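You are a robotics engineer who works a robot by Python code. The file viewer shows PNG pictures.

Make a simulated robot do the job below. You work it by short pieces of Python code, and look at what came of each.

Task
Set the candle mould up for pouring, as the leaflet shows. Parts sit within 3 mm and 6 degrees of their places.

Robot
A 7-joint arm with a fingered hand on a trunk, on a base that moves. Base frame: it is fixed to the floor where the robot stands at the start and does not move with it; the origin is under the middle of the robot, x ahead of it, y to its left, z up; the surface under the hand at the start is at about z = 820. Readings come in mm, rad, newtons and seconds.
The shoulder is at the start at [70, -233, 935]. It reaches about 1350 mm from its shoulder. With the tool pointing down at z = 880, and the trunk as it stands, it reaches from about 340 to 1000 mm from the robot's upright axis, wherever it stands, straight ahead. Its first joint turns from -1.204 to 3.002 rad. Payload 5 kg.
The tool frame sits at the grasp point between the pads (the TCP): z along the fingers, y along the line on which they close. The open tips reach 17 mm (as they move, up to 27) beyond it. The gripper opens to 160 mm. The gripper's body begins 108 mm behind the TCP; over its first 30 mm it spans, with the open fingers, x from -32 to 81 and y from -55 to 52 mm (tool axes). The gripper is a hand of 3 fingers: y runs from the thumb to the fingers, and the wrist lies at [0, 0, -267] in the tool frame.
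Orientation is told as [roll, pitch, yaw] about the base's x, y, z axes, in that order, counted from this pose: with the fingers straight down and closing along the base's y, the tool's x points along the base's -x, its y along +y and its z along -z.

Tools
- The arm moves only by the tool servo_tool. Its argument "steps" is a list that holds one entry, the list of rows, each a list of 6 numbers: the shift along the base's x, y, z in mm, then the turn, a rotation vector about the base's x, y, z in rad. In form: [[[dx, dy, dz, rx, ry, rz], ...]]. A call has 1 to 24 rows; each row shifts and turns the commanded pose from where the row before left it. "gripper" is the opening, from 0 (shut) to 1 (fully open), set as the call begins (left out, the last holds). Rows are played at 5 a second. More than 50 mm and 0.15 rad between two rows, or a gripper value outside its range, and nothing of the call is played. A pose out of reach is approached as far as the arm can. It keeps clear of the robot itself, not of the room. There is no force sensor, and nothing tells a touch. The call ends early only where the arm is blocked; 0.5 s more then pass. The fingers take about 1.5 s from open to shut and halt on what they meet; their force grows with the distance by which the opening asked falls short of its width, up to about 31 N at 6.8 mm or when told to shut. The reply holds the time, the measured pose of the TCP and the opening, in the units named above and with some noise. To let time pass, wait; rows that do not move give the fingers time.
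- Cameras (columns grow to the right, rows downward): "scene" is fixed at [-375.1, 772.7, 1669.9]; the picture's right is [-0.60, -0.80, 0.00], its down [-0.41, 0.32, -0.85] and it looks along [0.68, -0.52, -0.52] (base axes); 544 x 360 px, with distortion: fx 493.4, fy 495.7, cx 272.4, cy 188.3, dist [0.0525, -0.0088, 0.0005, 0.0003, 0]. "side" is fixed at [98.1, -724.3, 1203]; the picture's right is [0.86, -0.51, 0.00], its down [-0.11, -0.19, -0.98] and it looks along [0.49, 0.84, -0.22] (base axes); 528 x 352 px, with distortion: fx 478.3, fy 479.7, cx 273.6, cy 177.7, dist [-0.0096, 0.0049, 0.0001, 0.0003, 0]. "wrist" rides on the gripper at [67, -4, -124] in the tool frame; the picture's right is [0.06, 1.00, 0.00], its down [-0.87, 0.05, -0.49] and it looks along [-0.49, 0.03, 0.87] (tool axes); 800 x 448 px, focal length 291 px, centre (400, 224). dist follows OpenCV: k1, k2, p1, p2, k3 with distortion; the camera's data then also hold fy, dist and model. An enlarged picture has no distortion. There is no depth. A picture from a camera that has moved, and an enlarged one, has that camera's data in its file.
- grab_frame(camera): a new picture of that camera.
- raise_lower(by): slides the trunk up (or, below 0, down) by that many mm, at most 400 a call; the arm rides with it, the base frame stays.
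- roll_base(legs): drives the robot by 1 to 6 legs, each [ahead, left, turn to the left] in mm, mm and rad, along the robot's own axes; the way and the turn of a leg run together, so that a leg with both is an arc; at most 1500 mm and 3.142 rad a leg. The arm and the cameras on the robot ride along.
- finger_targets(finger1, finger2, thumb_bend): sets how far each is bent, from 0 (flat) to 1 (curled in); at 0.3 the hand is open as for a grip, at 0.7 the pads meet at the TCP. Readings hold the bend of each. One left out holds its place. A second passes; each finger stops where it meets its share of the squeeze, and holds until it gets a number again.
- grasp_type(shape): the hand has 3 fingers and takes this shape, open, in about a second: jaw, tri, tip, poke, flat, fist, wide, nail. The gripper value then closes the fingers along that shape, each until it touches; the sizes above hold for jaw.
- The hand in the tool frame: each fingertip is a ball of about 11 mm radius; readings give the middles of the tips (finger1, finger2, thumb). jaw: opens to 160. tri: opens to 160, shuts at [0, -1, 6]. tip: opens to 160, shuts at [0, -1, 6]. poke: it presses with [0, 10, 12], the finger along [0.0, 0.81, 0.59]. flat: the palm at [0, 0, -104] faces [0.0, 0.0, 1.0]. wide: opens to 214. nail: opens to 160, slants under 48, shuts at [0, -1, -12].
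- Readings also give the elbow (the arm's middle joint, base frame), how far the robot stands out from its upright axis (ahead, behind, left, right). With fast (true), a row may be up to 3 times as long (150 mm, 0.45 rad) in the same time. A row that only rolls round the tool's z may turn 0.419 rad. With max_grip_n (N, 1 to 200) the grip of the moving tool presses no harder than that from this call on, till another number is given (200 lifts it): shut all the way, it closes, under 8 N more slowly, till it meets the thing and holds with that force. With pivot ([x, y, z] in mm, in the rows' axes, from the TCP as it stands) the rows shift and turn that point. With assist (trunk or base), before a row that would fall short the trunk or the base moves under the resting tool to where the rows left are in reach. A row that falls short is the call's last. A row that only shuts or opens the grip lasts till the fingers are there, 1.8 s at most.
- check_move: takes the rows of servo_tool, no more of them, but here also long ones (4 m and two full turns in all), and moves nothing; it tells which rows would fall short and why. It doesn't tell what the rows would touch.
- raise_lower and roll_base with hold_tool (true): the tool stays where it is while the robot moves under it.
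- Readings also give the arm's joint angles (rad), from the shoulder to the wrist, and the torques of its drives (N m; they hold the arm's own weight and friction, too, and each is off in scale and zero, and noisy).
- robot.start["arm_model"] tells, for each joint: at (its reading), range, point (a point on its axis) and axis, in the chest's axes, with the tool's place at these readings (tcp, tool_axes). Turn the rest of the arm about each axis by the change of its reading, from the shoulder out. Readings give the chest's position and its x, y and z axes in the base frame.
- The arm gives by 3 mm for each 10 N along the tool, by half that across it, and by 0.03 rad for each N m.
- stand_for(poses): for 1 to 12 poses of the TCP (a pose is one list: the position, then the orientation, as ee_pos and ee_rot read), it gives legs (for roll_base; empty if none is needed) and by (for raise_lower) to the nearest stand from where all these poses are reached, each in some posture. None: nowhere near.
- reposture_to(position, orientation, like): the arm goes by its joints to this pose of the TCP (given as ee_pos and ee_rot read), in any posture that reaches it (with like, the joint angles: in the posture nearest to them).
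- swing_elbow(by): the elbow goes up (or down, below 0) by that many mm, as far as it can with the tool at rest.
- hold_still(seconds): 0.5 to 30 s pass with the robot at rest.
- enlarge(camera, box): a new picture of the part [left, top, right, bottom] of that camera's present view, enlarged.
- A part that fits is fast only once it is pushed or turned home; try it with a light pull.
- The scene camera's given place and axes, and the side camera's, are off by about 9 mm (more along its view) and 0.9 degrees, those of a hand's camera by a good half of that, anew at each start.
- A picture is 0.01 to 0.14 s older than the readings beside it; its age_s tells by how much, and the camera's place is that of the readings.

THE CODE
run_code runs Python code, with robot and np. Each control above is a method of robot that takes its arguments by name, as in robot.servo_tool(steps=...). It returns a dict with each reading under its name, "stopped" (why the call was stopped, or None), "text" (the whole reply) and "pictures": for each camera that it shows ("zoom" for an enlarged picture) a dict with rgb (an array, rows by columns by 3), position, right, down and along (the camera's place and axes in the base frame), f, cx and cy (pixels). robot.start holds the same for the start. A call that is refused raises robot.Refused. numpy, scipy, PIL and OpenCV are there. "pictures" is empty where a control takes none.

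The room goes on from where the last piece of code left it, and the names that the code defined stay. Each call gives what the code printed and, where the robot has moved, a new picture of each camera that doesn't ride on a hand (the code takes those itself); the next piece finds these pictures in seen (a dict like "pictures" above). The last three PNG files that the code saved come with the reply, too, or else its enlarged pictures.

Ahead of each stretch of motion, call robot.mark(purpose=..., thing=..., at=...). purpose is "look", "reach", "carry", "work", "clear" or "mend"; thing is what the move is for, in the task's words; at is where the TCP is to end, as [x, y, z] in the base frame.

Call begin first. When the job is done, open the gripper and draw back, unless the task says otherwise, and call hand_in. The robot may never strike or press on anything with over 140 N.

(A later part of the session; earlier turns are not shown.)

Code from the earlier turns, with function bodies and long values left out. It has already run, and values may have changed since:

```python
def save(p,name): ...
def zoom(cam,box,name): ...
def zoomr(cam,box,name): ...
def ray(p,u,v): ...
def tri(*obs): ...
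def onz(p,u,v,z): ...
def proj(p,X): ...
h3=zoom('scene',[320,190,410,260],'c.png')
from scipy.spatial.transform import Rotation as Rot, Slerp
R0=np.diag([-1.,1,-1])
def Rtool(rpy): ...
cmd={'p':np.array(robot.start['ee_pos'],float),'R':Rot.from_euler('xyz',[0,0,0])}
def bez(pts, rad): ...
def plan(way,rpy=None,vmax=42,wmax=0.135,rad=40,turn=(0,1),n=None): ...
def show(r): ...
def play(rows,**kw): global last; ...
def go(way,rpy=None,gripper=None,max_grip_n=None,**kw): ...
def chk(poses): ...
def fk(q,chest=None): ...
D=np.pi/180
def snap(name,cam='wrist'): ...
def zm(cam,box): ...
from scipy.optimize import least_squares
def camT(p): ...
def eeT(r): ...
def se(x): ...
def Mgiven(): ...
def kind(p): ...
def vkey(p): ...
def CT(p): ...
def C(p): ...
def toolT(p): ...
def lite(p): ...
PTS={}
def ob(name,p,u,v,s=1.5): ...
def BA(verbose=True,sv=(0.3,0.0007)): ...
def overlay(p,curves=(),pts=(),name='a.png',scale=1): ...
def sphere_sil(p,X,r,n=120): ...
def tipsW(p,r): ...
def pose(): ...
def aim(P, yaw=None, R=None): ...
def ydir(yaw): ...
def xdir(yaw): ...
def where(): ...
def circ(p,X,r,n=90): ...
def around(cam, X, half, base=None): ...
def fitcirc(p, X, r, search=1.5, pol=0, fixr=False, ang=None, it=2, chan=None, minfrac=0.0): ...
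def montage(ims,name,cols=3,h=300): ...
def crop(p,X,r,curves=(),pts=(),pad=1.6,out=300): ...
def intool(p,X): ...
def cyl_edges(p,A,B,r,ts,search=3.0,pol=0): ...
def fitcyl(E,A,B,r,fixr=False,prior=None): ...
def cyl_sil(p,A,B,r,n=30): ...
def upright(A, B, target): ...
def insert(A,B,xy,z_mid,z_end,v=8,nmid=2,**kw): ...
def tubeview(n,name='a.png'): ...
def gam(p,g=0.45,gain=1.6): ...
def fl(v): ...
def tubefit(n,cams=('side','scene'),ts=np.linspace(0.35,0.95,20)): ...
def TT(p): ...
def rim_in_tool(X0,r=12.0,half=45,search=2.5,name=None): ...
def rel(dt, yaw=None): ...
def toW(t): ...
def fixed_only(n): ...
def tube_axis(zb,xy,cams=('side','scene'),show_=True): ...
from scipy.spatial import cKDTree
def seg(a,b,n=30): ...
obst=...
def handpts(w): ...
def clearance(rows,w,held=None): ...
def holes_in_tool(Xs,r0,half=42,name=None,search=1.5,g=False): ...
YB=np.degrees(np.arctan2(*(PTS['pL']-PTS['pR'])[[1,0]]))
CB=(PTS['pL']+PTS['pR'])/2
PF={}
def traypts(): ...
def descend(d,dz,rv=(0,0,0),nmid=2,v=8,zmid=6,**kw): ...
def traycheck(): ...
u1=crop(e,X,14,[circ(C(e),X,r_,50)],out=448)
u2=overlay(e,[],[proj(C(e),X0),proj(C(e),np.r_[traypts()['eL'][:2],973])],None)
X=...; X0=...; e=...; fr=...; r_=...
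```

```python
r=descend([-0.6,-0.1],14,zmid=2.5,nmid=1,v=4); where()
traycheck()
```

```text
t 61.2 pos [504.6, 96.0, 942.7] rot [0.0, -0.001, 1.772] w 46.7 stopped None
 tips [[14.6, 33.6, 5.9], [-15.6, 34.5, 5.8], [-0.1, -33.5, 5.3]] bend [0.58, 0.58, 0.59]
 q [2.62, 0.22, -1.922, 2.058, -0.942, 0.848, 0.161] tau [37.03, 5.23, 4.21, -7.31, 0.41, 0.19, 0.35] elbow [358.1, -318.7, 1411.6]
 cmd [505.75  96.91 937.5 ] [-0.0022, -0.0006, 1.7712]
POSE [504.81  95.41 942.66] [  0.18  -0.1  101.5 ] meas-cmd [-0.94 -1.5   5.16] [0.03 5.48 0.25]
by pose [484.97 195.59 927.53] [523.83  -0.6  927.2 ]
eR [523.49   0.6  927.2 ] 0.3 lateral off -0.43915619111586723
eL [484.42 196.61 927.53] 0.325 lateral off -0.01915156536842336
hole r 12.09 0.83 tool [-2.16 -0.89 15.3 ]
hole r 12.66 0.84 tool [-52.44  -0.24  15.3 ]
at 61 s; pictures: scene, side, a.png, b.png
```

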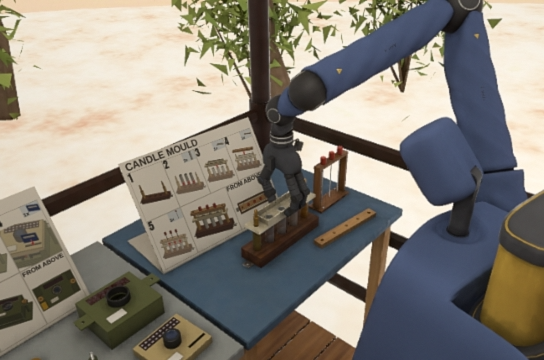

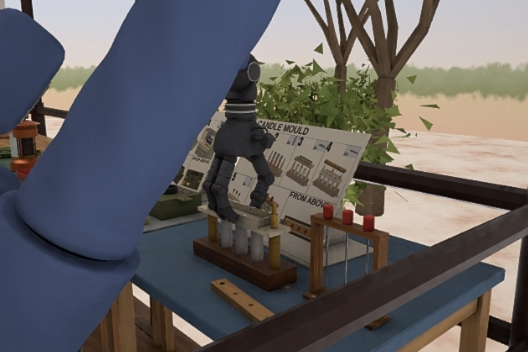

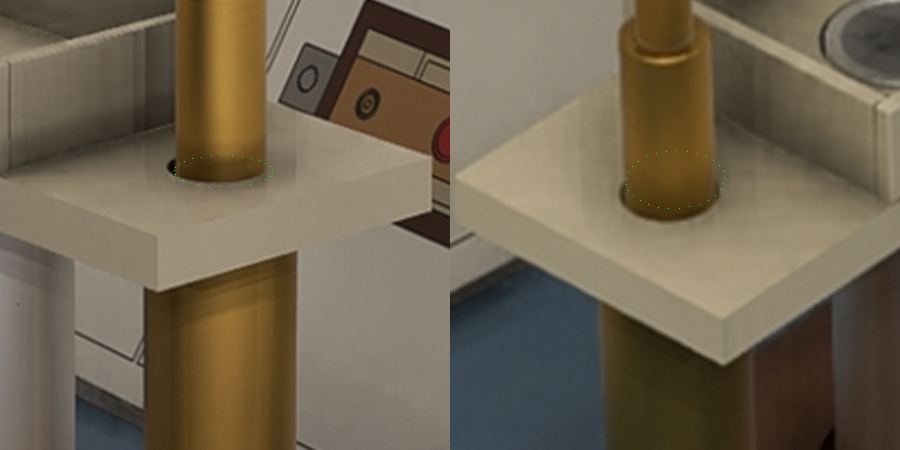

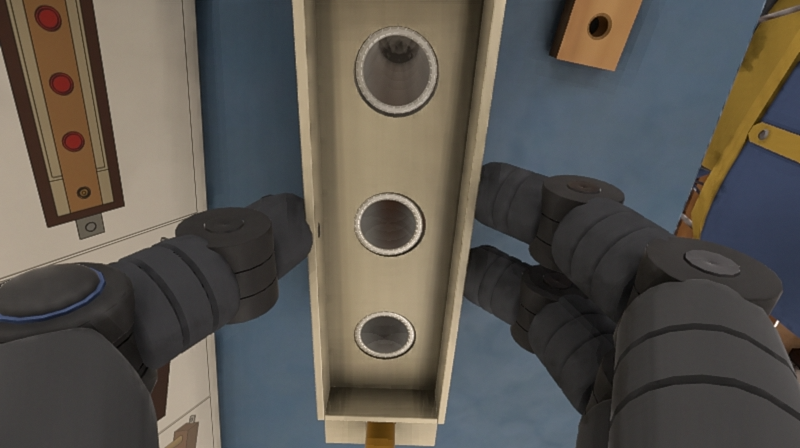

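```python
BH=np.array([onz(C(h3),u,v,832.5) for u,v in ((52,254),(115,217),(176,181),(235,147),(291,114))]); print(BH,np.linalg.norm(np.diff(BH,axis=0),axis=1))
YR=np.degrees(np.arctan2(*(BH[0]-BH[4])[[1,0]])); print(YR)
G=BH.mean(0)-(-1.0*xdir(YR)); G[2]=885
P=G-np.array([-1.0,-1.0,2.5]); p0=cmd['p'].copy()
obst['tray']=(cKDTree(np.vstack([seg(CB+s*23*ydir(YB)+115*xdir(YB)+[0,0,z-CB[2]],CB+s*23*ydir(YB)-115*xdir(YB)+[0,0,z-CB[2]],60) for s in (-1,1) for z in (921,939)])),3)
obst['base']=(cKDTree(np.vstack([seg(CB+s*33*ydir(YB)+122*xdir(YB)+[0,0,848-CB[2]],CB+s*33*ydir(YB)-122*xdir(YB)+[0,0,848-CB[2]],60) for s in (-1,0,1)])),3)
rows,Q,Rb=plan([(p0[0],p0[1],1015),(P[0],P[1],1005),P],[0,0,YR*D],rad=[40,75],vmax=40,turn=(0.2,0.8))
clearance(rows,68)
robot.mark(purpose='clear',thing='tray',at=fl(cmd['p']+[0,0,60]))
r=play([[0]*6],gripper=0.425)
robot.mark(purpose='reach',thing='bar',at=fl([G[0],G[1],838]))
r=play(rows); where()
w10=snap('w10'); overlay(w10,[],[proj(C(w10),X) for X in BH],'a.png')
save(around('side',np.r_[CB[:2],920],55),'b.png');save(around('scene',np.r_[CB[:2],920],45),'c.png')
```

```text
[[ 423.23   18.22  832.5 ]
 [ 426.83  -31.61  832.5 ]
 [ 430.57  -81.94  832.5 ]
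 [ 433.76 -131.99  832.5 ]
 [ 437.42 -181.87  832.5 ]] [49.96 50.47 50.15 50.01]
94.05697307644239
12 rows {'leaf': (86.9, 0, [0.0, -59.0, -16.0]), 'posts': (16.5, 5, [0.0, -45.0, 6.0]), 'rack': (37.8, 10, [0.0, -63.0, -55.0]), 'tubes': (23.6, 0, [-15.0, 45.0, 6.0]), 'tray': (5.8, 0, [-15.0, 45.0, 6.0]), 'base': (47.2, 11, [0.0, -45.0, 6.0])}
t 62.4 pos [505.3, 96.8, 939.5] rot [0.001, 0.001, 1.772] w 67.8 stopped None
 tips [[15.0, 43.4, 5.7], [-15.2, 44.1, 6.3], [-0.4, -45.6, 4.9]] bend [0.53, 0.53, 0.53]
 q [2.616, 0.22, -1.922, 2.061, -0.942, 0.843, 0.164] tau [40.26, 5.79, 5.1, -8.47, 0.55, 0.46, 0.25] elbow [358.5, -321.6, 1408.4]
 cmd [505.75  96.91 937.5 ] [-0.0022, -0.0006, 1.7712]
t 65.3 pos [430.8, -80.5, 885.4] rot [0.002, -0.002, 1.642] w 67.5 stopped None
 tips [[15.0, 43.4, 5.7], [-14.8, 45.0, 6.8], [-0.4, -45.6, 4.9]] bend [0.53, 0.53, 0.53]
 q [2.567, 0.574, -1.847, 2.428, -1.086, 0.75, 0.281] tau [36.4, -2.37, 5.52, -7.43, 0.63, 0.46, 0.19] elbow [344.9, -506.1, 1340.8]
 cmd [431.43 -81.83 882.5 ] [0.0, 0.0, 1.6416]
POSE [429.81 -80.34 883.71] [ 0.09 -0.06 94.1 ] meas-cmd [-1.62  1.49  1.21] [0.88 1.67 0.67]
at 65 s; pictures: scene, side, a.png, b.png, c.png
```

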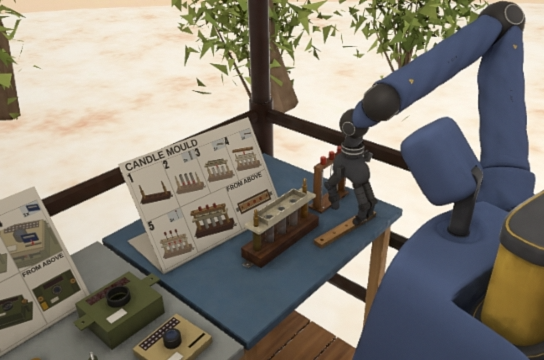

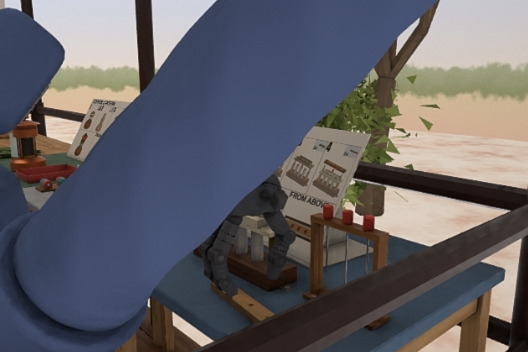

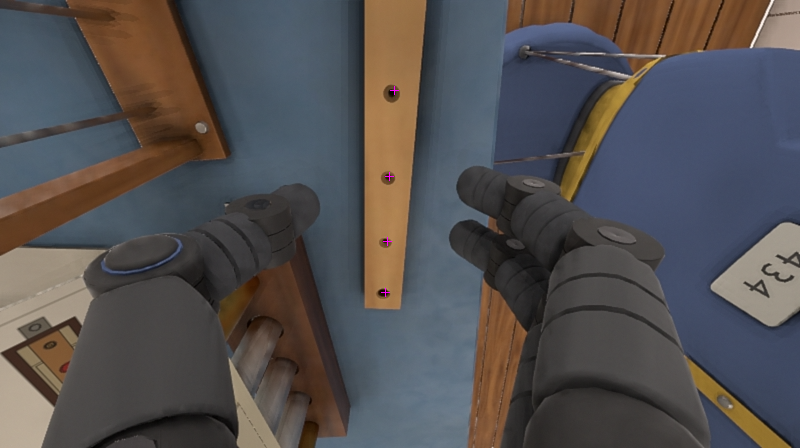

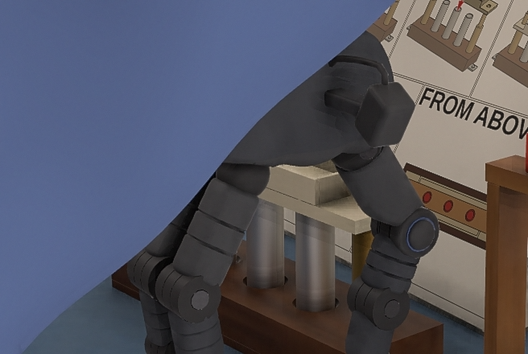

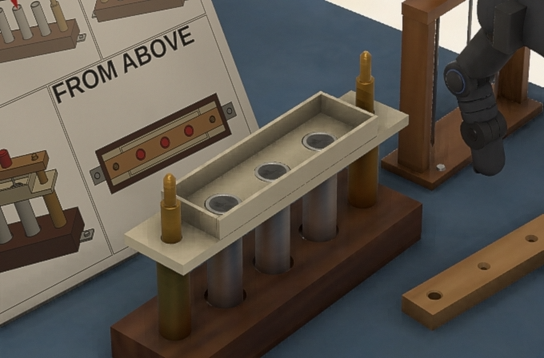

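```python
hh=holes_in_tool([BH[3],BH[2],BH[1]],5.0,half=38,name='a.png',search=1.0)
hh+=holes_in_tool([BH[0]],5.5,half=38,search=1.0)
XS=np.array([h[1] for h in hh]); print(XS,np.linalg.norm(np.diff(XS,axis=0),axis=1))
v1=around('wrist',BH[0],38); save(v1,'b.png')
v2=around('side',BH[3]+[0,0,-5],29.4); v3=around('scene',BH[0]+[0,0,-5],30)
montage([v2['rgb'],v3['rgb']],'c.png',cols=2,h=500)
```

```text
hole r 4.68 1.0 tool [50.03 -1.38 51.16]
hole r 4.68 1.0 tool [-0.03 -1.52 51.21]
hole r 4.67 1.0 tool [-50.08  -1.64  51.26]
hole r 4.52 1.0 tool [-98.98  -1.75  51.3 ]
[[ 434.67 -130.1   832.5 ]
 [ 431.24  -80.15  832.5 ]
 [ 427.78  -30.22  832.5 ]
 [ 424.4    18.56  832.5 ]] [50.06 50.05 48.9 ]
at 65 s; pictures: a.png, b.png, c.png
```

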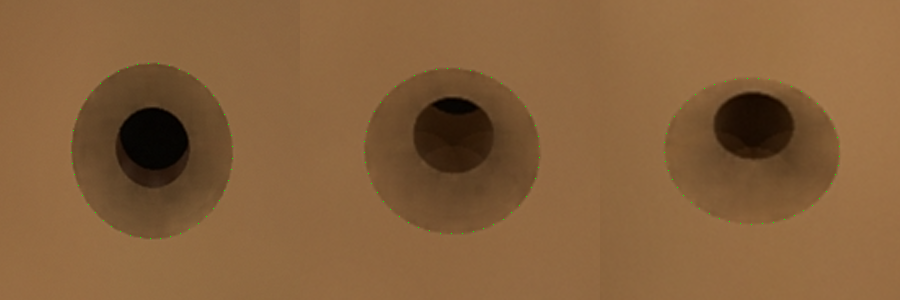

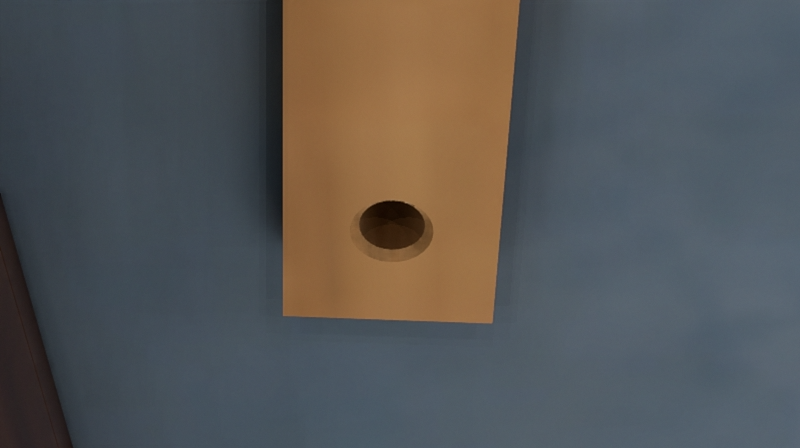

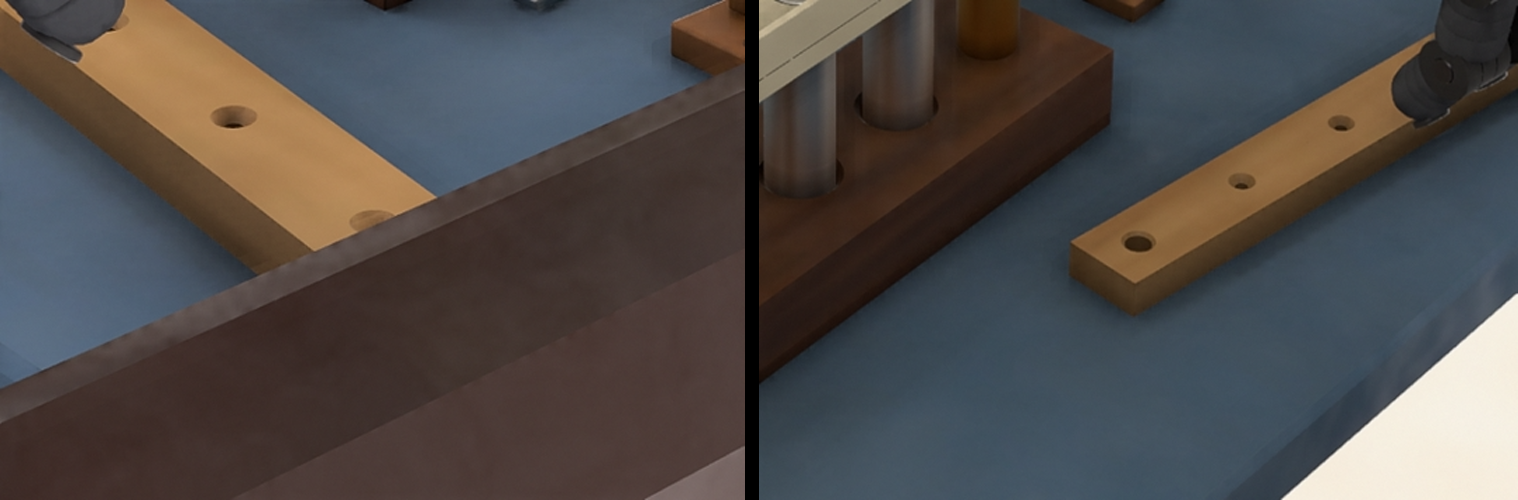

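```python
d=rel([1.0,-0.8,0]); P=cmd['p']+[d[0],d[1],-46.0]
ax=-xdir(YR); Rn=Rot.from_rotvec(ax*1.4*D)*Rot.from_euler('z',-0.15,degrees=True)*cmd['R']
r=go([P],Rn,gripper=0.29,vmax=14); where()
hh=holes_in_tool([XS[0],XS[1],XS[2]],4.68,half=38,search=1.6)
save(snap('w11'),'a.png')
c=toW([0,0,10]); v2=around('side',c,29.4); v3=around('scene',c,30)
montage([v2['rgb'],v3['rgb']],'c.png',cols=2,h=500)
```

```text
rows 5
t 66.8 pos [430.1, -80.8, 837.6] rot [0.022, -0.002, 1.643] w 45.5 stopped None
 tips [[15.5, 33.5, 6.3], [-15.8, 35.0, 6.0], [0.4, -33.6, 5.2]] bend [0.59, 0.58, 0.59]
 q [2.501, 0.559, -1.878, 2.463, -1.059, 0.663, 0.309] tau [39.2, -2.61, 5.34, -6.71, 0.59, 0.19, 0.18] elbow [374.8, -499.5, 1324.9]
 cmd [432.3  -82.77 836.5 ] [0.0244, 0.0001, 1.639]
POSE [429.79 -81.47 838.85] [ 1.3   0.01 94.09] meas-cmd [-2.51  1.3   2.35] [ 0.04 -1.74  3.2 ]
hole r 4.72 1.0 tool [49.11 -1.05  6.33]
hole r 4.71 1.0 tool [-1.35 -1.18  6.32]
hole r 4.71 0.82 tool [-51.78  -1.32   6.31]
at 67 s; pictures: scene, side, a.png, c.png
```

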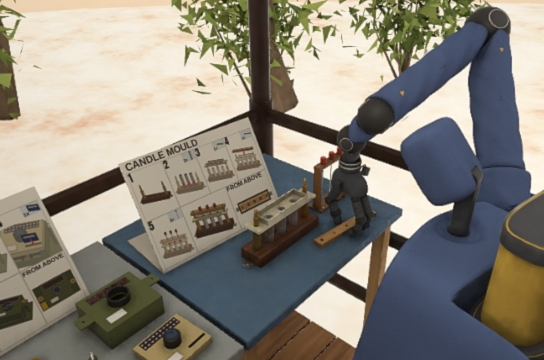

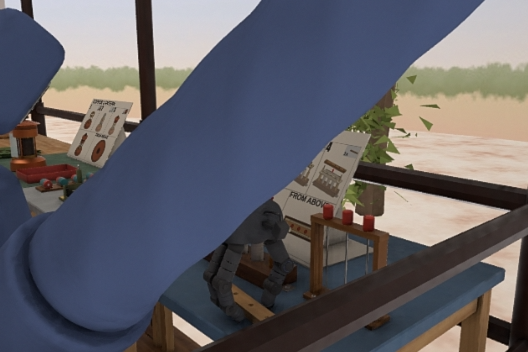

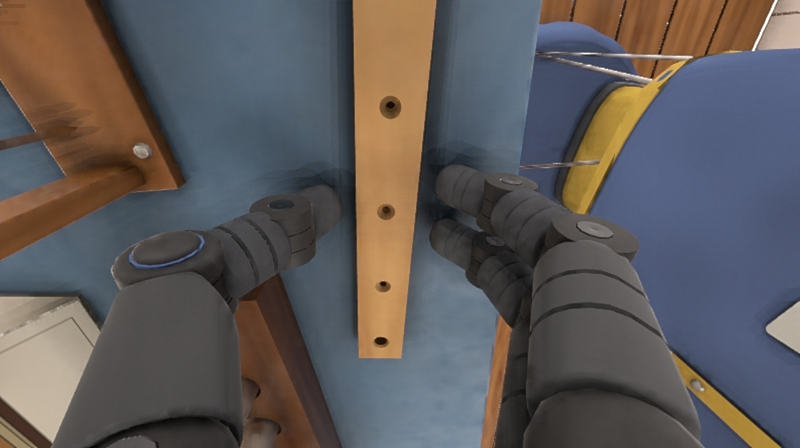

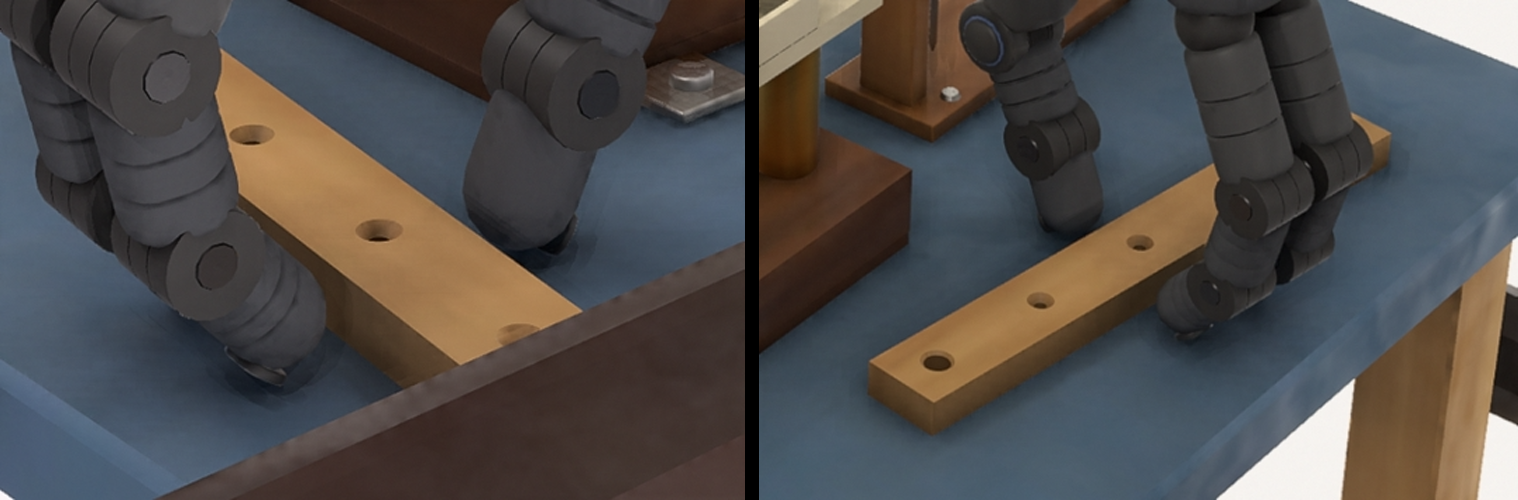

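```python
r=play([[0,0,-1.0,0,0,0],[0]*6,[0]*6,[0]*6,[0]*6],gripper=0.0,max_grip_n=16); where()
def bar_in_tool(z0=5.0,x0=-1,y0=-1,name='b.png'):
    hh=holes_in_tool([toW([x0+x,y0,z0]) for x in (50,0,-50)],4.68,half=38,search=1.6,name=name)
    # rigid fit: three holes 50 apart on a line, from rays and radii
    rays=[];
    for e,X,r_,fr,uv in hh:
        o=intool(e,C(e)['position']); x=intool(e,X); rays.append((o,x,r_))
    def f(q):
        c=q[:3]; a=np.array([1,q[3],q[4]]);a/=np.linalg.norm(a); res=[]
        for (o,x,r_),s in zip(rays,(50,0,-50)):
            Pp=c+s*a; d=(x-o)/np.linalg.norm(x-o); res+=list(np.cross(Pp-o,d)/0.03)+[(np.linalg.norm(Pp-o)/np.linalg.norm(x-o)*r_-4.675)/0.02]
        return res
    q=least_squares(f,[x0,y0,z0,0,0]).x; print('bar centre in tool',q[:3],'yaw,pitch deg',q[3:]/D); return q
qb=bar_in_tool(); save(snap('w12'),'a.png')
c=toW([0,0,10]); v2=around('side',c,29.4); v3=around('scene',c,30)
montage([v2['rgb'],v3['rgb']],'c.png',cols=2,h=500)
```

```text
t 68.3 pos [430.6, -81.1, 837.2] rot [0.018, 0.0, 1.643] w 22.1 stopped None
 tips [[14.8, 21.0, 5.7], [-15.0, 19.8, 5.6], [0.6, -22.9, 3.6]] bend [0.65, 0.65, 0.64]
 q [2.501, 0.559, -1.878, 2.463, -1.061, 0.661, 0.309] tau [38.26, -3.35, 5.26, -5.75, 0.66, 0.89, 0.19] elbow [374.8, -499.5, 1324.9]
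 cmd [432.3  -82.77 835.5 ] [0.0244, 0.0001, 1.639]
POSE [430.9  -82.39 838.9 ] [ 1.08 -0.06 94.06] meas-cmd [-1.4   0.38  3.4 ] [ 1.44 -5.58  2.65]
hole r 4.69 0.98 tool [48.96 -1.02  5.  ]
hole r 4.69 0.99 tool [-1.23 -1.3   4.99]
hole r 4.67 0.87 tool [-51.41  -1.61   4.99]
bar centre in tool [-0.98 -1.3   4.53] yaw,pitch deg [0.33 0.02]
at 68 s; pictures: scene, side, b.png, a.png, c.png
```

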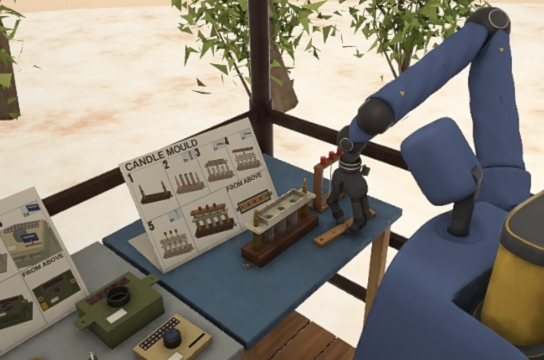

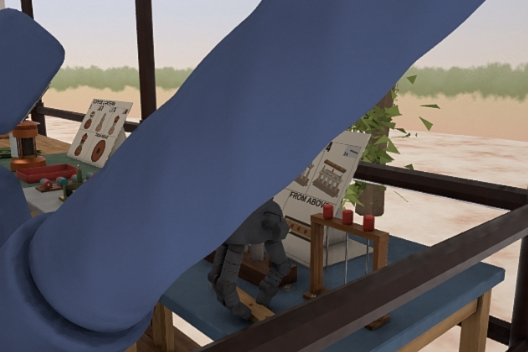

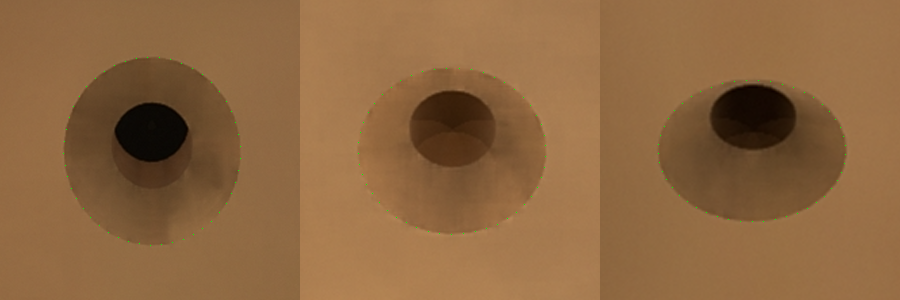

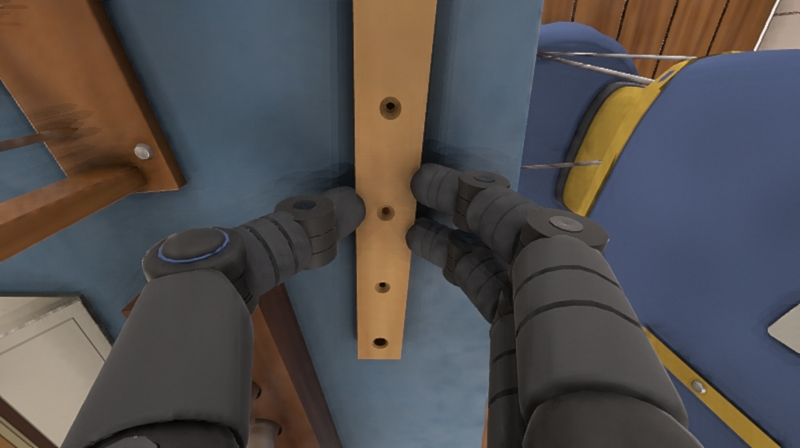

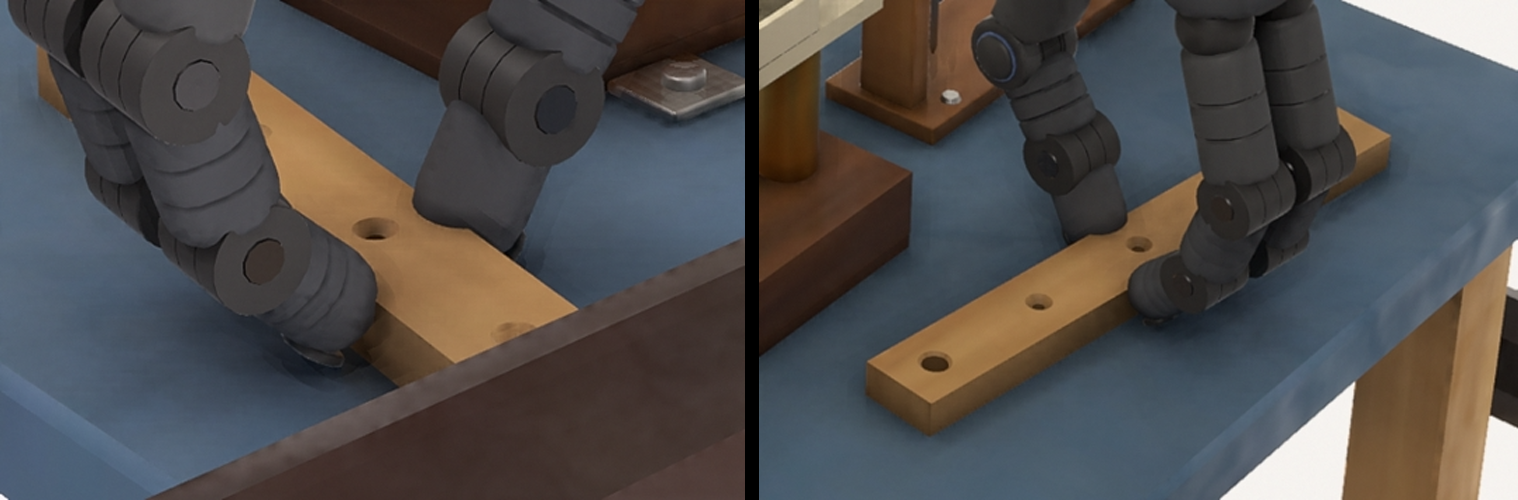

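```python
robot.mark(purpose='carry',thing='bar',at=fl([CB[0],CB[1],971]))
r=play([[0,0,z,0,0,0] for z in (3,6,8,8)]); where()
qb=bar_in_tool(4.6); 
c=toW([0,0,10]); v2=around('side',c,29.4); v3=around('scene',c,30)
montage([v2['rgb'],v3['rgb']],'c.png',cols=2,h=500)
```

```text
t 69.5 pos [431.1, -82.1, 864.2] rot [0.02, 0.0, 1.643] w 22.3 stopped None
 tips [[14.8, 21.0, 5.7], [-15.0, 19.8, 5.6], [0.6, -22.9, 3.6]] bend [0.65, 0.65, 0.64]
 q [2.538, 0.571, -1.869, 2.44, -1.073, 0.719, 0.286] tau [36.69, -3.11, 5.32, -7.93, 0.54, 0.3, 0.17] elbow [359.5, -504.4, 1335.7]
 cmd [432.3  -82.77 860.5 ] [0.0244, 0.0001, 1.639]
POSE [431.26 -84.62 863.28] [ 1.23 -0.2  94.13] meas-cmd [-1.04 -1.85  2.78] [ 3.71 -2.69  3.97]
hole r 4.66 0.98 tool [49.09 -1.13  4.6 ]
hole r 4.69 1.0 tool [-1.01 -1.31  4.59]
hole r 4.67 0.85 tool [-51.42  -1.5    4.59]
bar centre in tool [-0.96 -1.31  4.49] yaw,pitch deg [0.2  0.46]
at 69 s; pictures: scene, side, b.png, c.png
```

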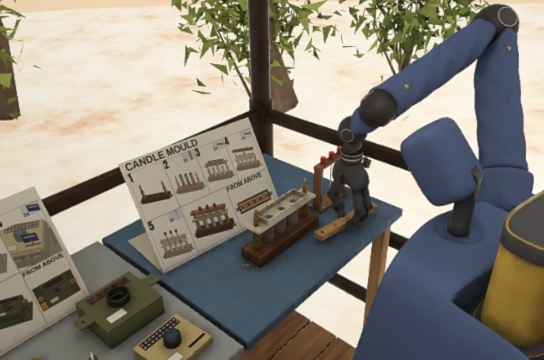

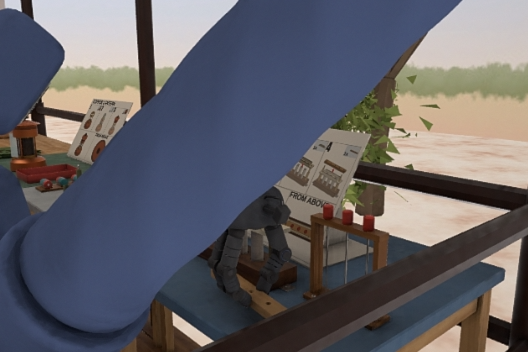

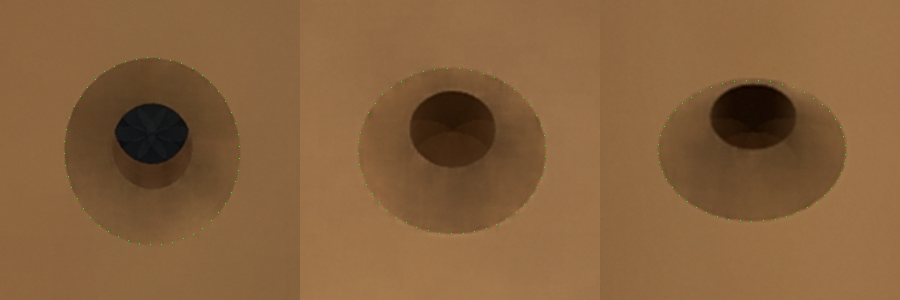

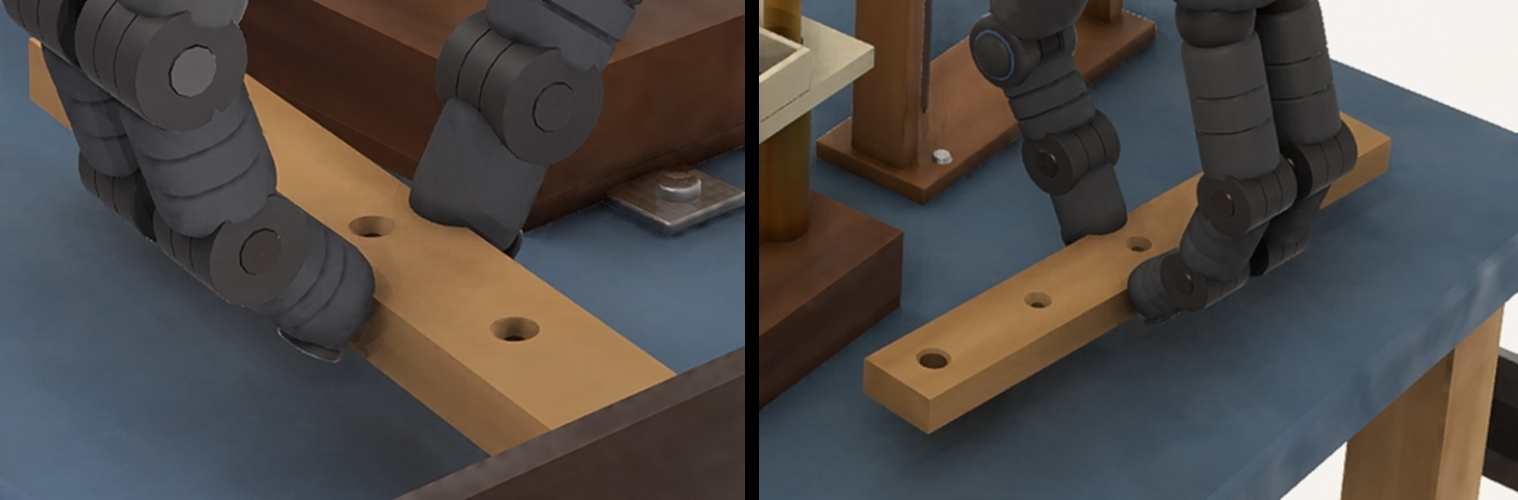

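```python
YP=np.degrees(np.arctan2(*(PF['pL']-PF['pR'])[::-1])); CP=np.r_[(PF['pL']+PF['pR'])/2,0]; print(YP,CP)
barpts=np.array([(x-1,y-1.3,z,2) for x in np.linspace(-112,112,13) for y in (-12,0,12) for z in (6.5,14.5)])
p_,R_=pose(); Rn=Rot.from_euler('z',YP+0.2-R_.as_euler('xyz',degrees=True)[2],degrees=True)*cmd['R']
G=CP-(-1.0*xdir(YP)-1.3*ydir(YP)); G[2]=1001; P=G-np.array([-1.0,0.3,3.0]); p0=cmd['p'].copy()
rows,Q,Rb=plan([(p0[0],p0[1],1025),(P[0],P[1],1025),P],Rn,rad=[50,26],vmax=32,turn=(0.3,0.85))
clearance(rows,22,barpts)
r=play(rows); where()
qb=bar_in_tool(4.6)
def barends():
    a=np.array([1,qb[3],qb[4]]); return toW(qb[:3]-100*a),toW(qb[:3]+100*a)
def barcheck(scale=1.5):
    eL,eR=barends(); print('by pose L',eL,'R',eR,'posts',PF)
    q1=around('side',eR+[0,0,-10],29.4); q2=around('side',eL+[0,0,-10],29.4); q3=around('scene',eL+[0,0,-10],30); q4=around('scene',eR+[0,0,-10],30); ims=[]
    for e,X0,n in ((q1,eR,'pR'),(q2,eL,'pL'),(q3,eL,'pL'),(q4,eR,'pR')):
        rt=C(e)['right']
        try:
            X,r_,fr,uv=fitcirc(e,X0,5.5,search=1.2,fixr=True); print(kind(e),n,X,round(fr,2),'lateral off',round((X[:2]-PF[n])@rt[:2],2))
        except Exception as ex: X=X0
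        ims.append(crop(e,X0-[0,0,12],19,[circ(C(e),X,5.5,24),[proj(C(e),np.r_[PF[n],z]) for z in np.arange(945,1000,2)]],out=480))
    montage(ims,'a.png',cols=2,h=480)
barcheck(); save(zm('wrist',[290,60,500,380]),'c.png')
```

```text
101.5554166105191 [503.78  98.8    0.  ]
15 rows {'leaf': (136.8, 14, [0.0, -36.0, -16.0]), 'posts': (4.1, 14, [92.33333333333334, -1.3, 14.5]), 'rack': (56.3, 10, [111.0, -13.3, 14.5]), 'tubes': (49.5, 14, [-1.0, -1.3, 14.5]), 'tray': (37.5, 14, [0.0, -22.0, 6.0]), 'base': (41.0, 0, [-113.0, -13.3, 14.5])}
t 72.8 pos [504.8, 97.8, 999.5] rot [0.025, -0.005, 1.77] w 22.3 stopped None
 tips [[14.8, 21.0, 5.7], [-15.0, 19.8, 5.6], [0.6, -22.9, 3.6]] bend [0.65, 0.65, 0.64]
 q [2.604, 0.236, -1.826, 1.965, -1.124, 0.942, 0.044] tau [41.46, 6.33, 5.89, -8.42, 0.69, 0.26, 0.35] elbow [359.8, -332.1, 1405.6]
 cmd [503.7   97.26 998.  ] [0.0244, 0.0001, 1.772]
POSE [ 504.59   96.41 1000.15] [  1.47  -0.06 101.39] meas-cmd [ 0.88 -0.85  2.15] [ 0.83  1.42 -2.44]
hole r 4.65 0.94 tool [49.14 -1.19  4.59]
hole r 4.68 0.94 tool [-0.98 -1.36  4.59]
hole r 4.69 0.84 tool [-51.34  -1.57   4.59]
bar centre in tool [-0.89 -1.37  4.44] yaw,pitch deg [0.21 0.41]
by pose L [486.27 195.64 996.48] R [525.02  -0.57 994.86] posts {'pL': array([483.67, 197.16]), 'pR': array([523.89,   0.43])}
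side pR [523.53  -0.51 994.86] 0.38 lateral off 0.16
side pL [486.42 194.63 996.48] 0.34 lateral off 3.66
scene pL [485.4  196.06 996.48] 0.28 lateral off -0.17
scene pR [525.65   0.37 994.86] 0.28 lateral off -1.02
at 73 s; pictures: scene, side, b.png, a.png, c.png
```

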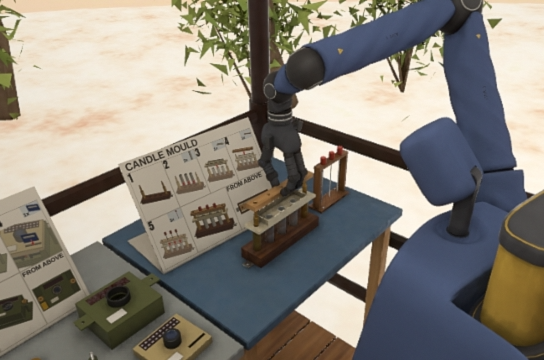

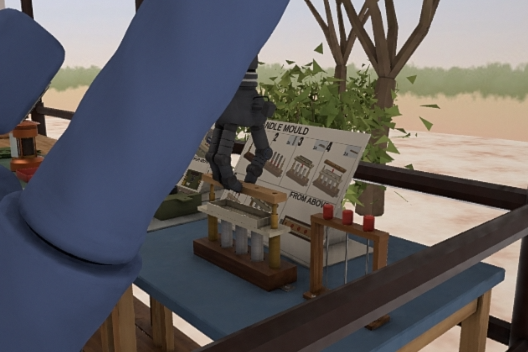

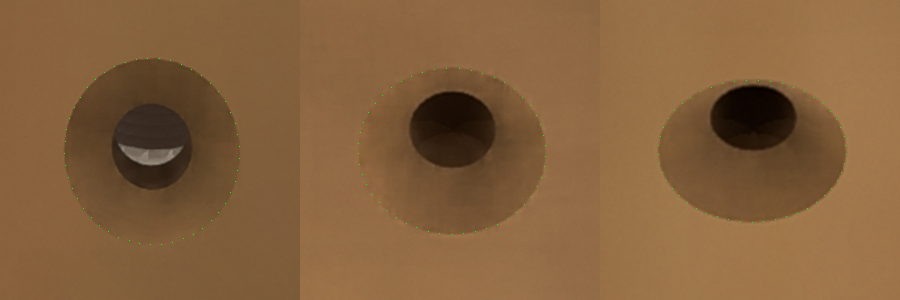

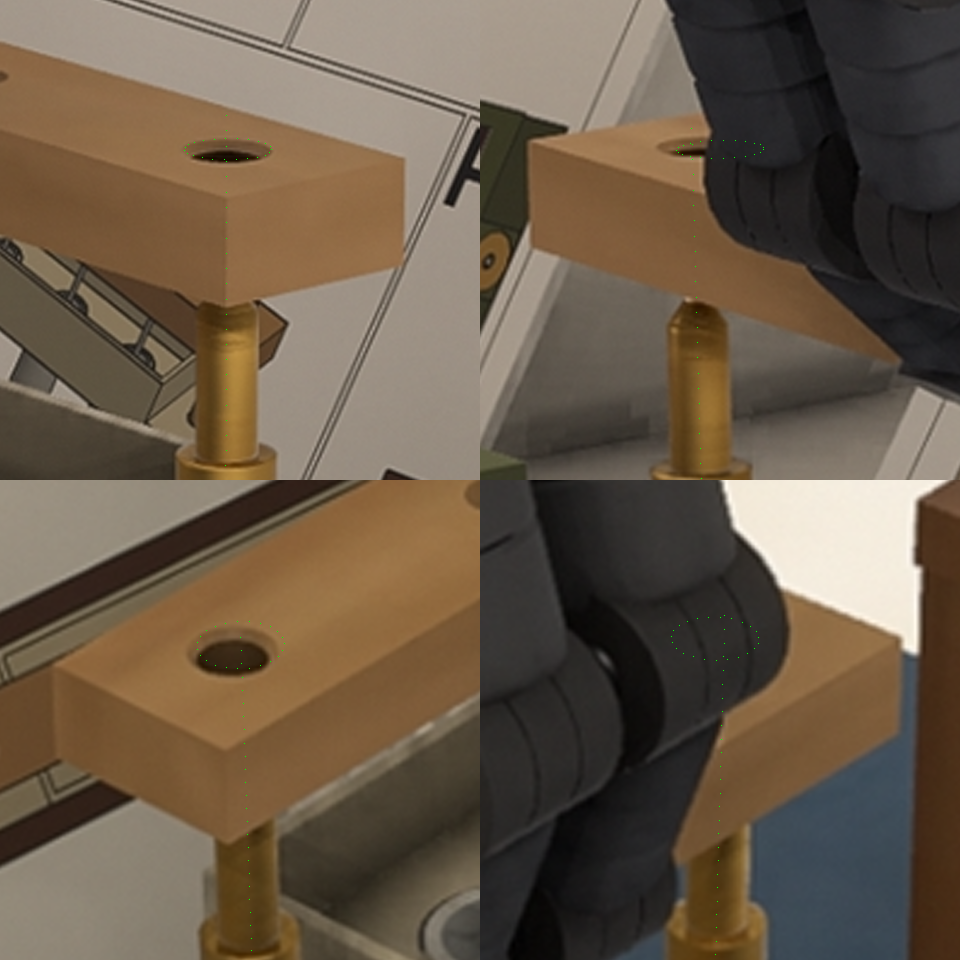

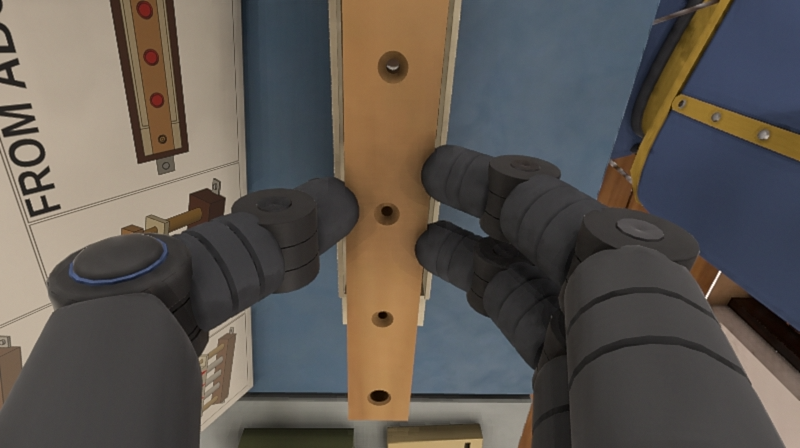

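```python
nv=-ydir(YP)
rv=np.array([0,0,0.0055])-0.007*nv-0.003*(-xdir(YP))
r=descend([-0.3,0.1],16,rv=rv,zmid=4,v=4.5); where()
qb=bar_in_tool(4.6,name=None); barcheck()
```

```text
t 74.3 pos [504.3, 98.4, 983.9] rot [0.02, 0.002, 1.78] w 22.3 stopped None
 tips [[14.8, 21.0, 5.7], [-15.0, 19.8, 5.6], [0.6, -22.9, 3.6]] bend [0.65, 0.65, 0.64]
 q [2.585, 0.236, -1.82, 1.99, -1.115, 0.909, 0.063] tau [41.63, 6.41, 6.11, -8.03, 0.79, 0.66, 0.3] elbow [373.5, -326.2, 1400.5]
 cmd [503.4   97.36 982.  ] [0.0215, 0.0071, 1.7775]
POSE [503.53  97.85 982.56] [  1.13   0.15 101.82] meas-cmd [0.13 0.5  0.56] [ 4.66 -0.76 -0.37]
hole r 4.66 0.96 tool [49.14 -1.23  4.6 ]
hole r 4.67 0.97 tool [-0.97 -1.43  4.59]
hole r 4.67 0.86 tool [-51.29  -1.66   4.59]
bar centre in tool [-0.9  -1.44  4.48] yaw,pitch deg [0.24 0.37]
by pose L [484.61 196.97 978.42] R [524.73   1.03 977.68] posts {'pL': array([483.67, 197.16]), 'pR': array([523.89,   0.43])}
side pR [525.13   1.03 977.68] 0.38 lateral off 0.77
side pL [484.63 197.35 978.42] 0.33 lateral off 0.74
scene pL [483.62 197.14 978.42] 0.57 lateral off 0.04
scene pR [524.28   1.95 977.68] 0.37 lateral off -1.45
at 74 s; pictures: scene, side, a.png
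```

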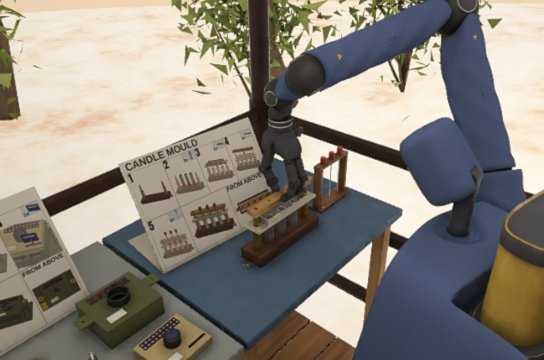

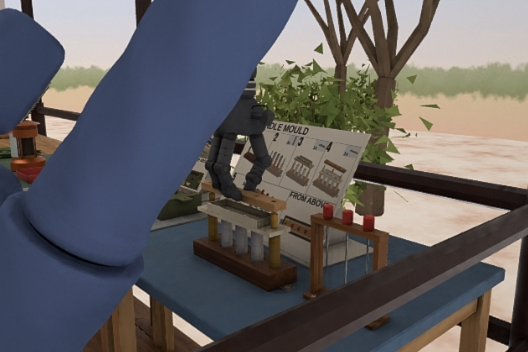

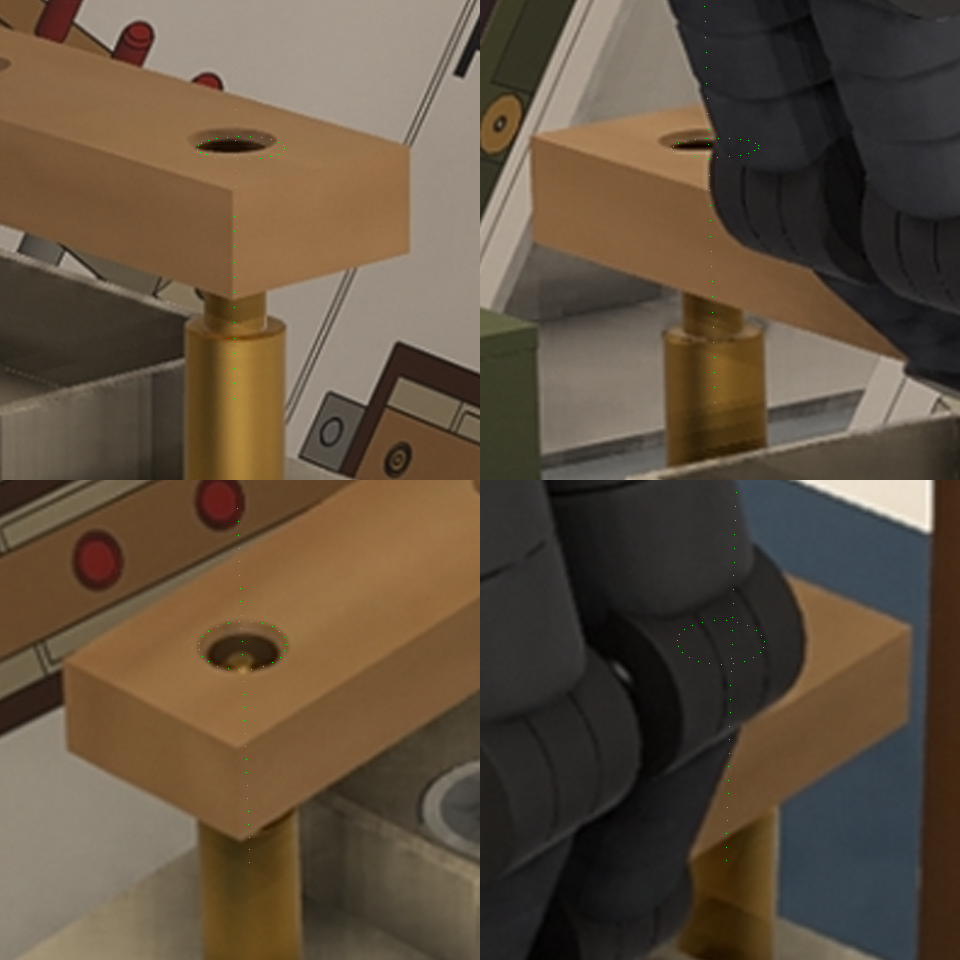

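```python
r=descend([0,0],14.5,zmid=3,nmid=1,v=4.5); where()
qb=bar_in_tool(4.6,name=None); barcheck()
```

```text
t 75.6 pos [503.7, 98.4, 973.3] rot [0.02, 0.0, 1.78] w 22.6 stopped None
 tips [[15.2, 20.6, 7.0], [-15.0, 19.8, 5.6], [0.3, -23.2, 4.7]] bend [0.66, 0.66, 0.64]
 q [2.567, 0.239, -1.817, 2.005, -1.108, 0.888, 0.079] tau [38.18, 4.52, 4.98, -4.91, 0.39, 1.98, 0.27] elbow [378.1, -332.2, 1397.0]
 cmd [503.4   97.36 967.5 ] [0.0215, 0.0071, 1.7775]
POSE [501.7   95.97 970.33] [  1.14   0.01 101.78] meas-cmd [-1.7  -1.39  2.83] [ 7.06 -0.14 -1.14]
hole r 4.7 0.97 tool [48.91 -1.81  4.58]
hole r 4.7 0.98 tool [-1.44 -2.03  4.58]
hole r 4.68 0.89 tool [-51.84  -2.27   4.57]
bar centre in tool [-0.99 -2.02  3.73] yaw,pitch deg [0.26 0.11]
by pose L [483.44 195.32 966.71] R [523.37  -0.66 966.4 ] posts {'pL': array([483.67, 197.16]), 'pR': array([523.89,   0.43])}
side pR [524.35  -1.23 966.4 ] 0.35 lateral off 1.23
side pL [484.07 194.9  966.71] 0.27 lateral off 1.49
scene pL [484.24 196.43 966.71] 0.32 lateral off 0.24
scene pR [524.09  -0.04 966.4 ] 0.24 lateral off 0.25
at 76 s; pictures: scene, side, a.png
```

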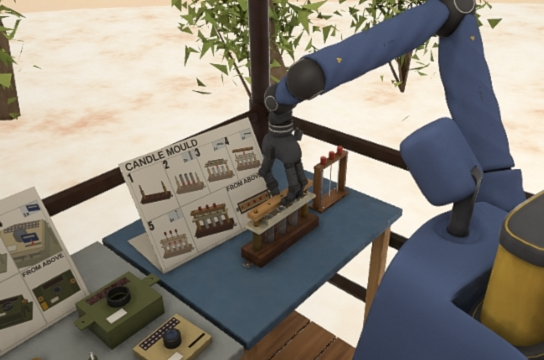

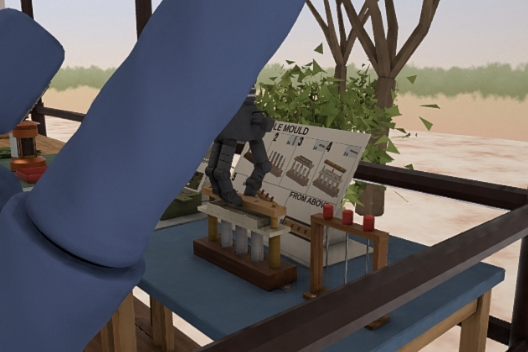

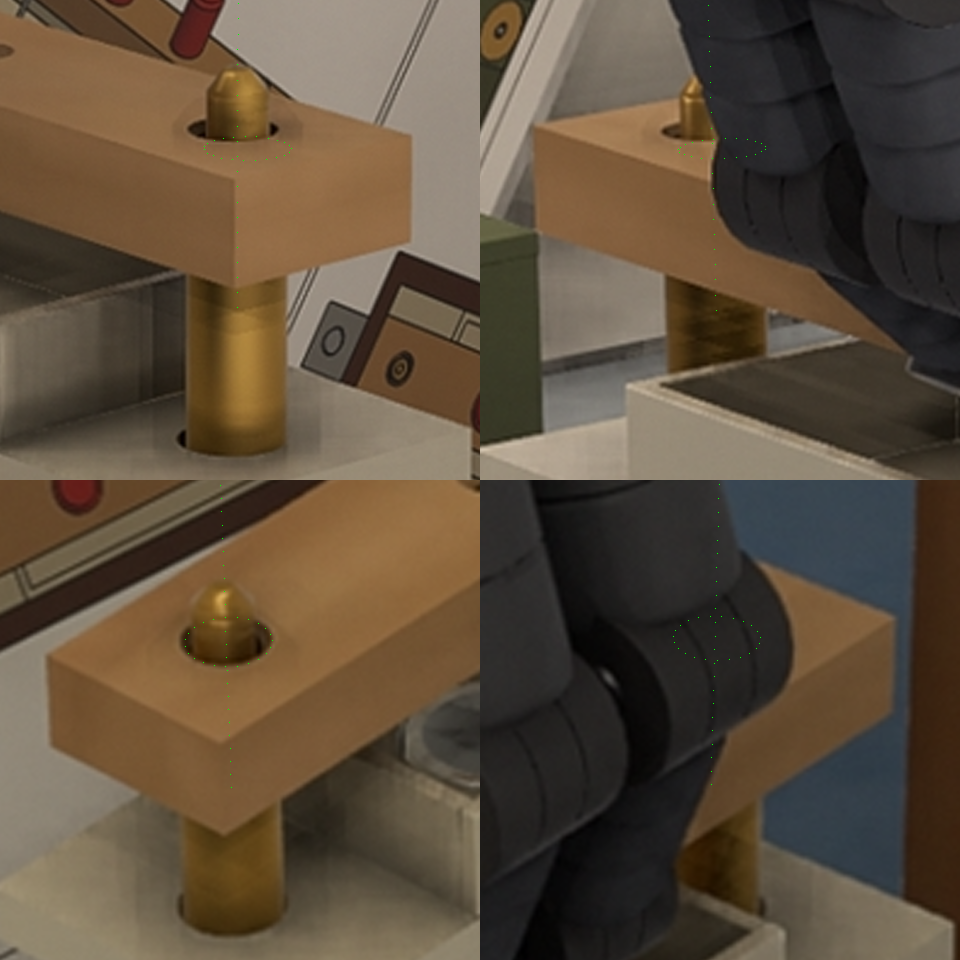

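```python
YW=np.degrees(np.arctan2(*(PTS['w1']-PTS['w3'])[[1,0]])); print(YW)
obst['bar']=(cKDTree(np.vstack([seg(CP+s*11*ydir(YP)+110*xdir(YP)+[0,0,965],CP+s*11*ydir(YP)-110*xdir(YP)+[0,0,965],80) for s in (-1,0,1)])),3)
Rw=Rot.from_euler('xyz',[2.3,0,YP],degrees=True)
def tcp_for(X,t,R): return np.array(X,float)-R.as_matrix()@R0@np.array(t,float)
G=tcp_for(PTS['w1'],[-1.0,3.0,-1.8],Rw); print(G); P=G+[0,0,34]-np.array([-1.5,0,2]); p0=cmd['p'].copy()
rows,Q,Rb=plan([(p0[0],p0[1],1030),(P[0],P[1],1035),P],Rw,rad=[40,14],vmax=36,turn=(0.2,0.9)); clearance(rows,46)
robot.mark(purpose='clear',thing='bar',at=fl(cmd['p']+[0,0,45]))
r=play([[0]*6],gripper=0.28)
robot.mark(purpose='reach',thing='wick',at=fl(G))
r=play(rows); where()
w13=snap('w13'); overlay(w13,[],[proj(C(w13),PTS[n]) for n in ('w1','w2','w3')],'a.png')
save(around('side',np.r_[CB[:2],930],50),'b.png');save(around('scene',np.r_[CB[:2],930],42),'c.png')
```

```text
101.4992708750365
[ 569.49 -106.75  988.73]
11 rows {'leaf': (112.5, 0, [0.0, -48.0, -16.0]), 'posts': (40.8, 6, [-15.0, 34.0, 6.0]), 'rack': (22.2, 10, [-15.0, 34.0, 6.0]), 'tubes': (29.9, 0, [0.0, -34.0, 6.0]), 'tray': (10.7, 0, [0.0, -34.0, 6.0]), 'base': (99.8, 0, [0.0, -34.0, 6.0]), 'bar': (7.2, 0, [0.0, -34.0, 6.0])}
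t 76.7 pos [502.0, 97.2, 968.6] rot [0.02, 0.002, 1.78] w 43.9 stopped None
 tips [[15.0, 32.3, 6.2], [-14.6, 33.0, 6.0], [0.0, -34.0, 4.5]] bend [0.59, 0.59, 0.59]
 q [2.566, 0.239, -1.817, 2.009, -1.107, 0.885, 0.08] tau [43.08, 5.85, 5.43, -8.52, 0.61, 0.38, 0.2] elbow [382.8, -330.8, 1394.8]
 cmd [503.4   97.36 967.5 ] [0.0215, 0.0071, 1.7775]
t 79.3 pos [569.3, -105.8, 1023.1] rot [0.042, 0.0, 1.777] w 43.9 stopped None
 tips [[15.0, 32.3, 6.2], [-14.6, 33.0, 6.0], [0.0, -34.0, 4.5]] bend [0.59, 0.59, 0.59]
 q [2.726, 0.459, -2.115, 1.977, -1.26, 0.977, -0.41] tau [40.68, -2.01, 5.78, -8.19, 0.47, 0.37, 0.29] elbow [296.6, -452.3, 1398.9]
 cmd [ 570.99 -106.75 1020.73] [0.0401, 0.0, 1.7725]
POSE [ 569.49 -106.66 1020.64] [  2.48  -0.1  101.95] meas-cmd [-1.49  0.09 -0.08] [1.1  3.38 6.96]
at 79 s; pictures: scene, side, a.png, b.png, c.png
```

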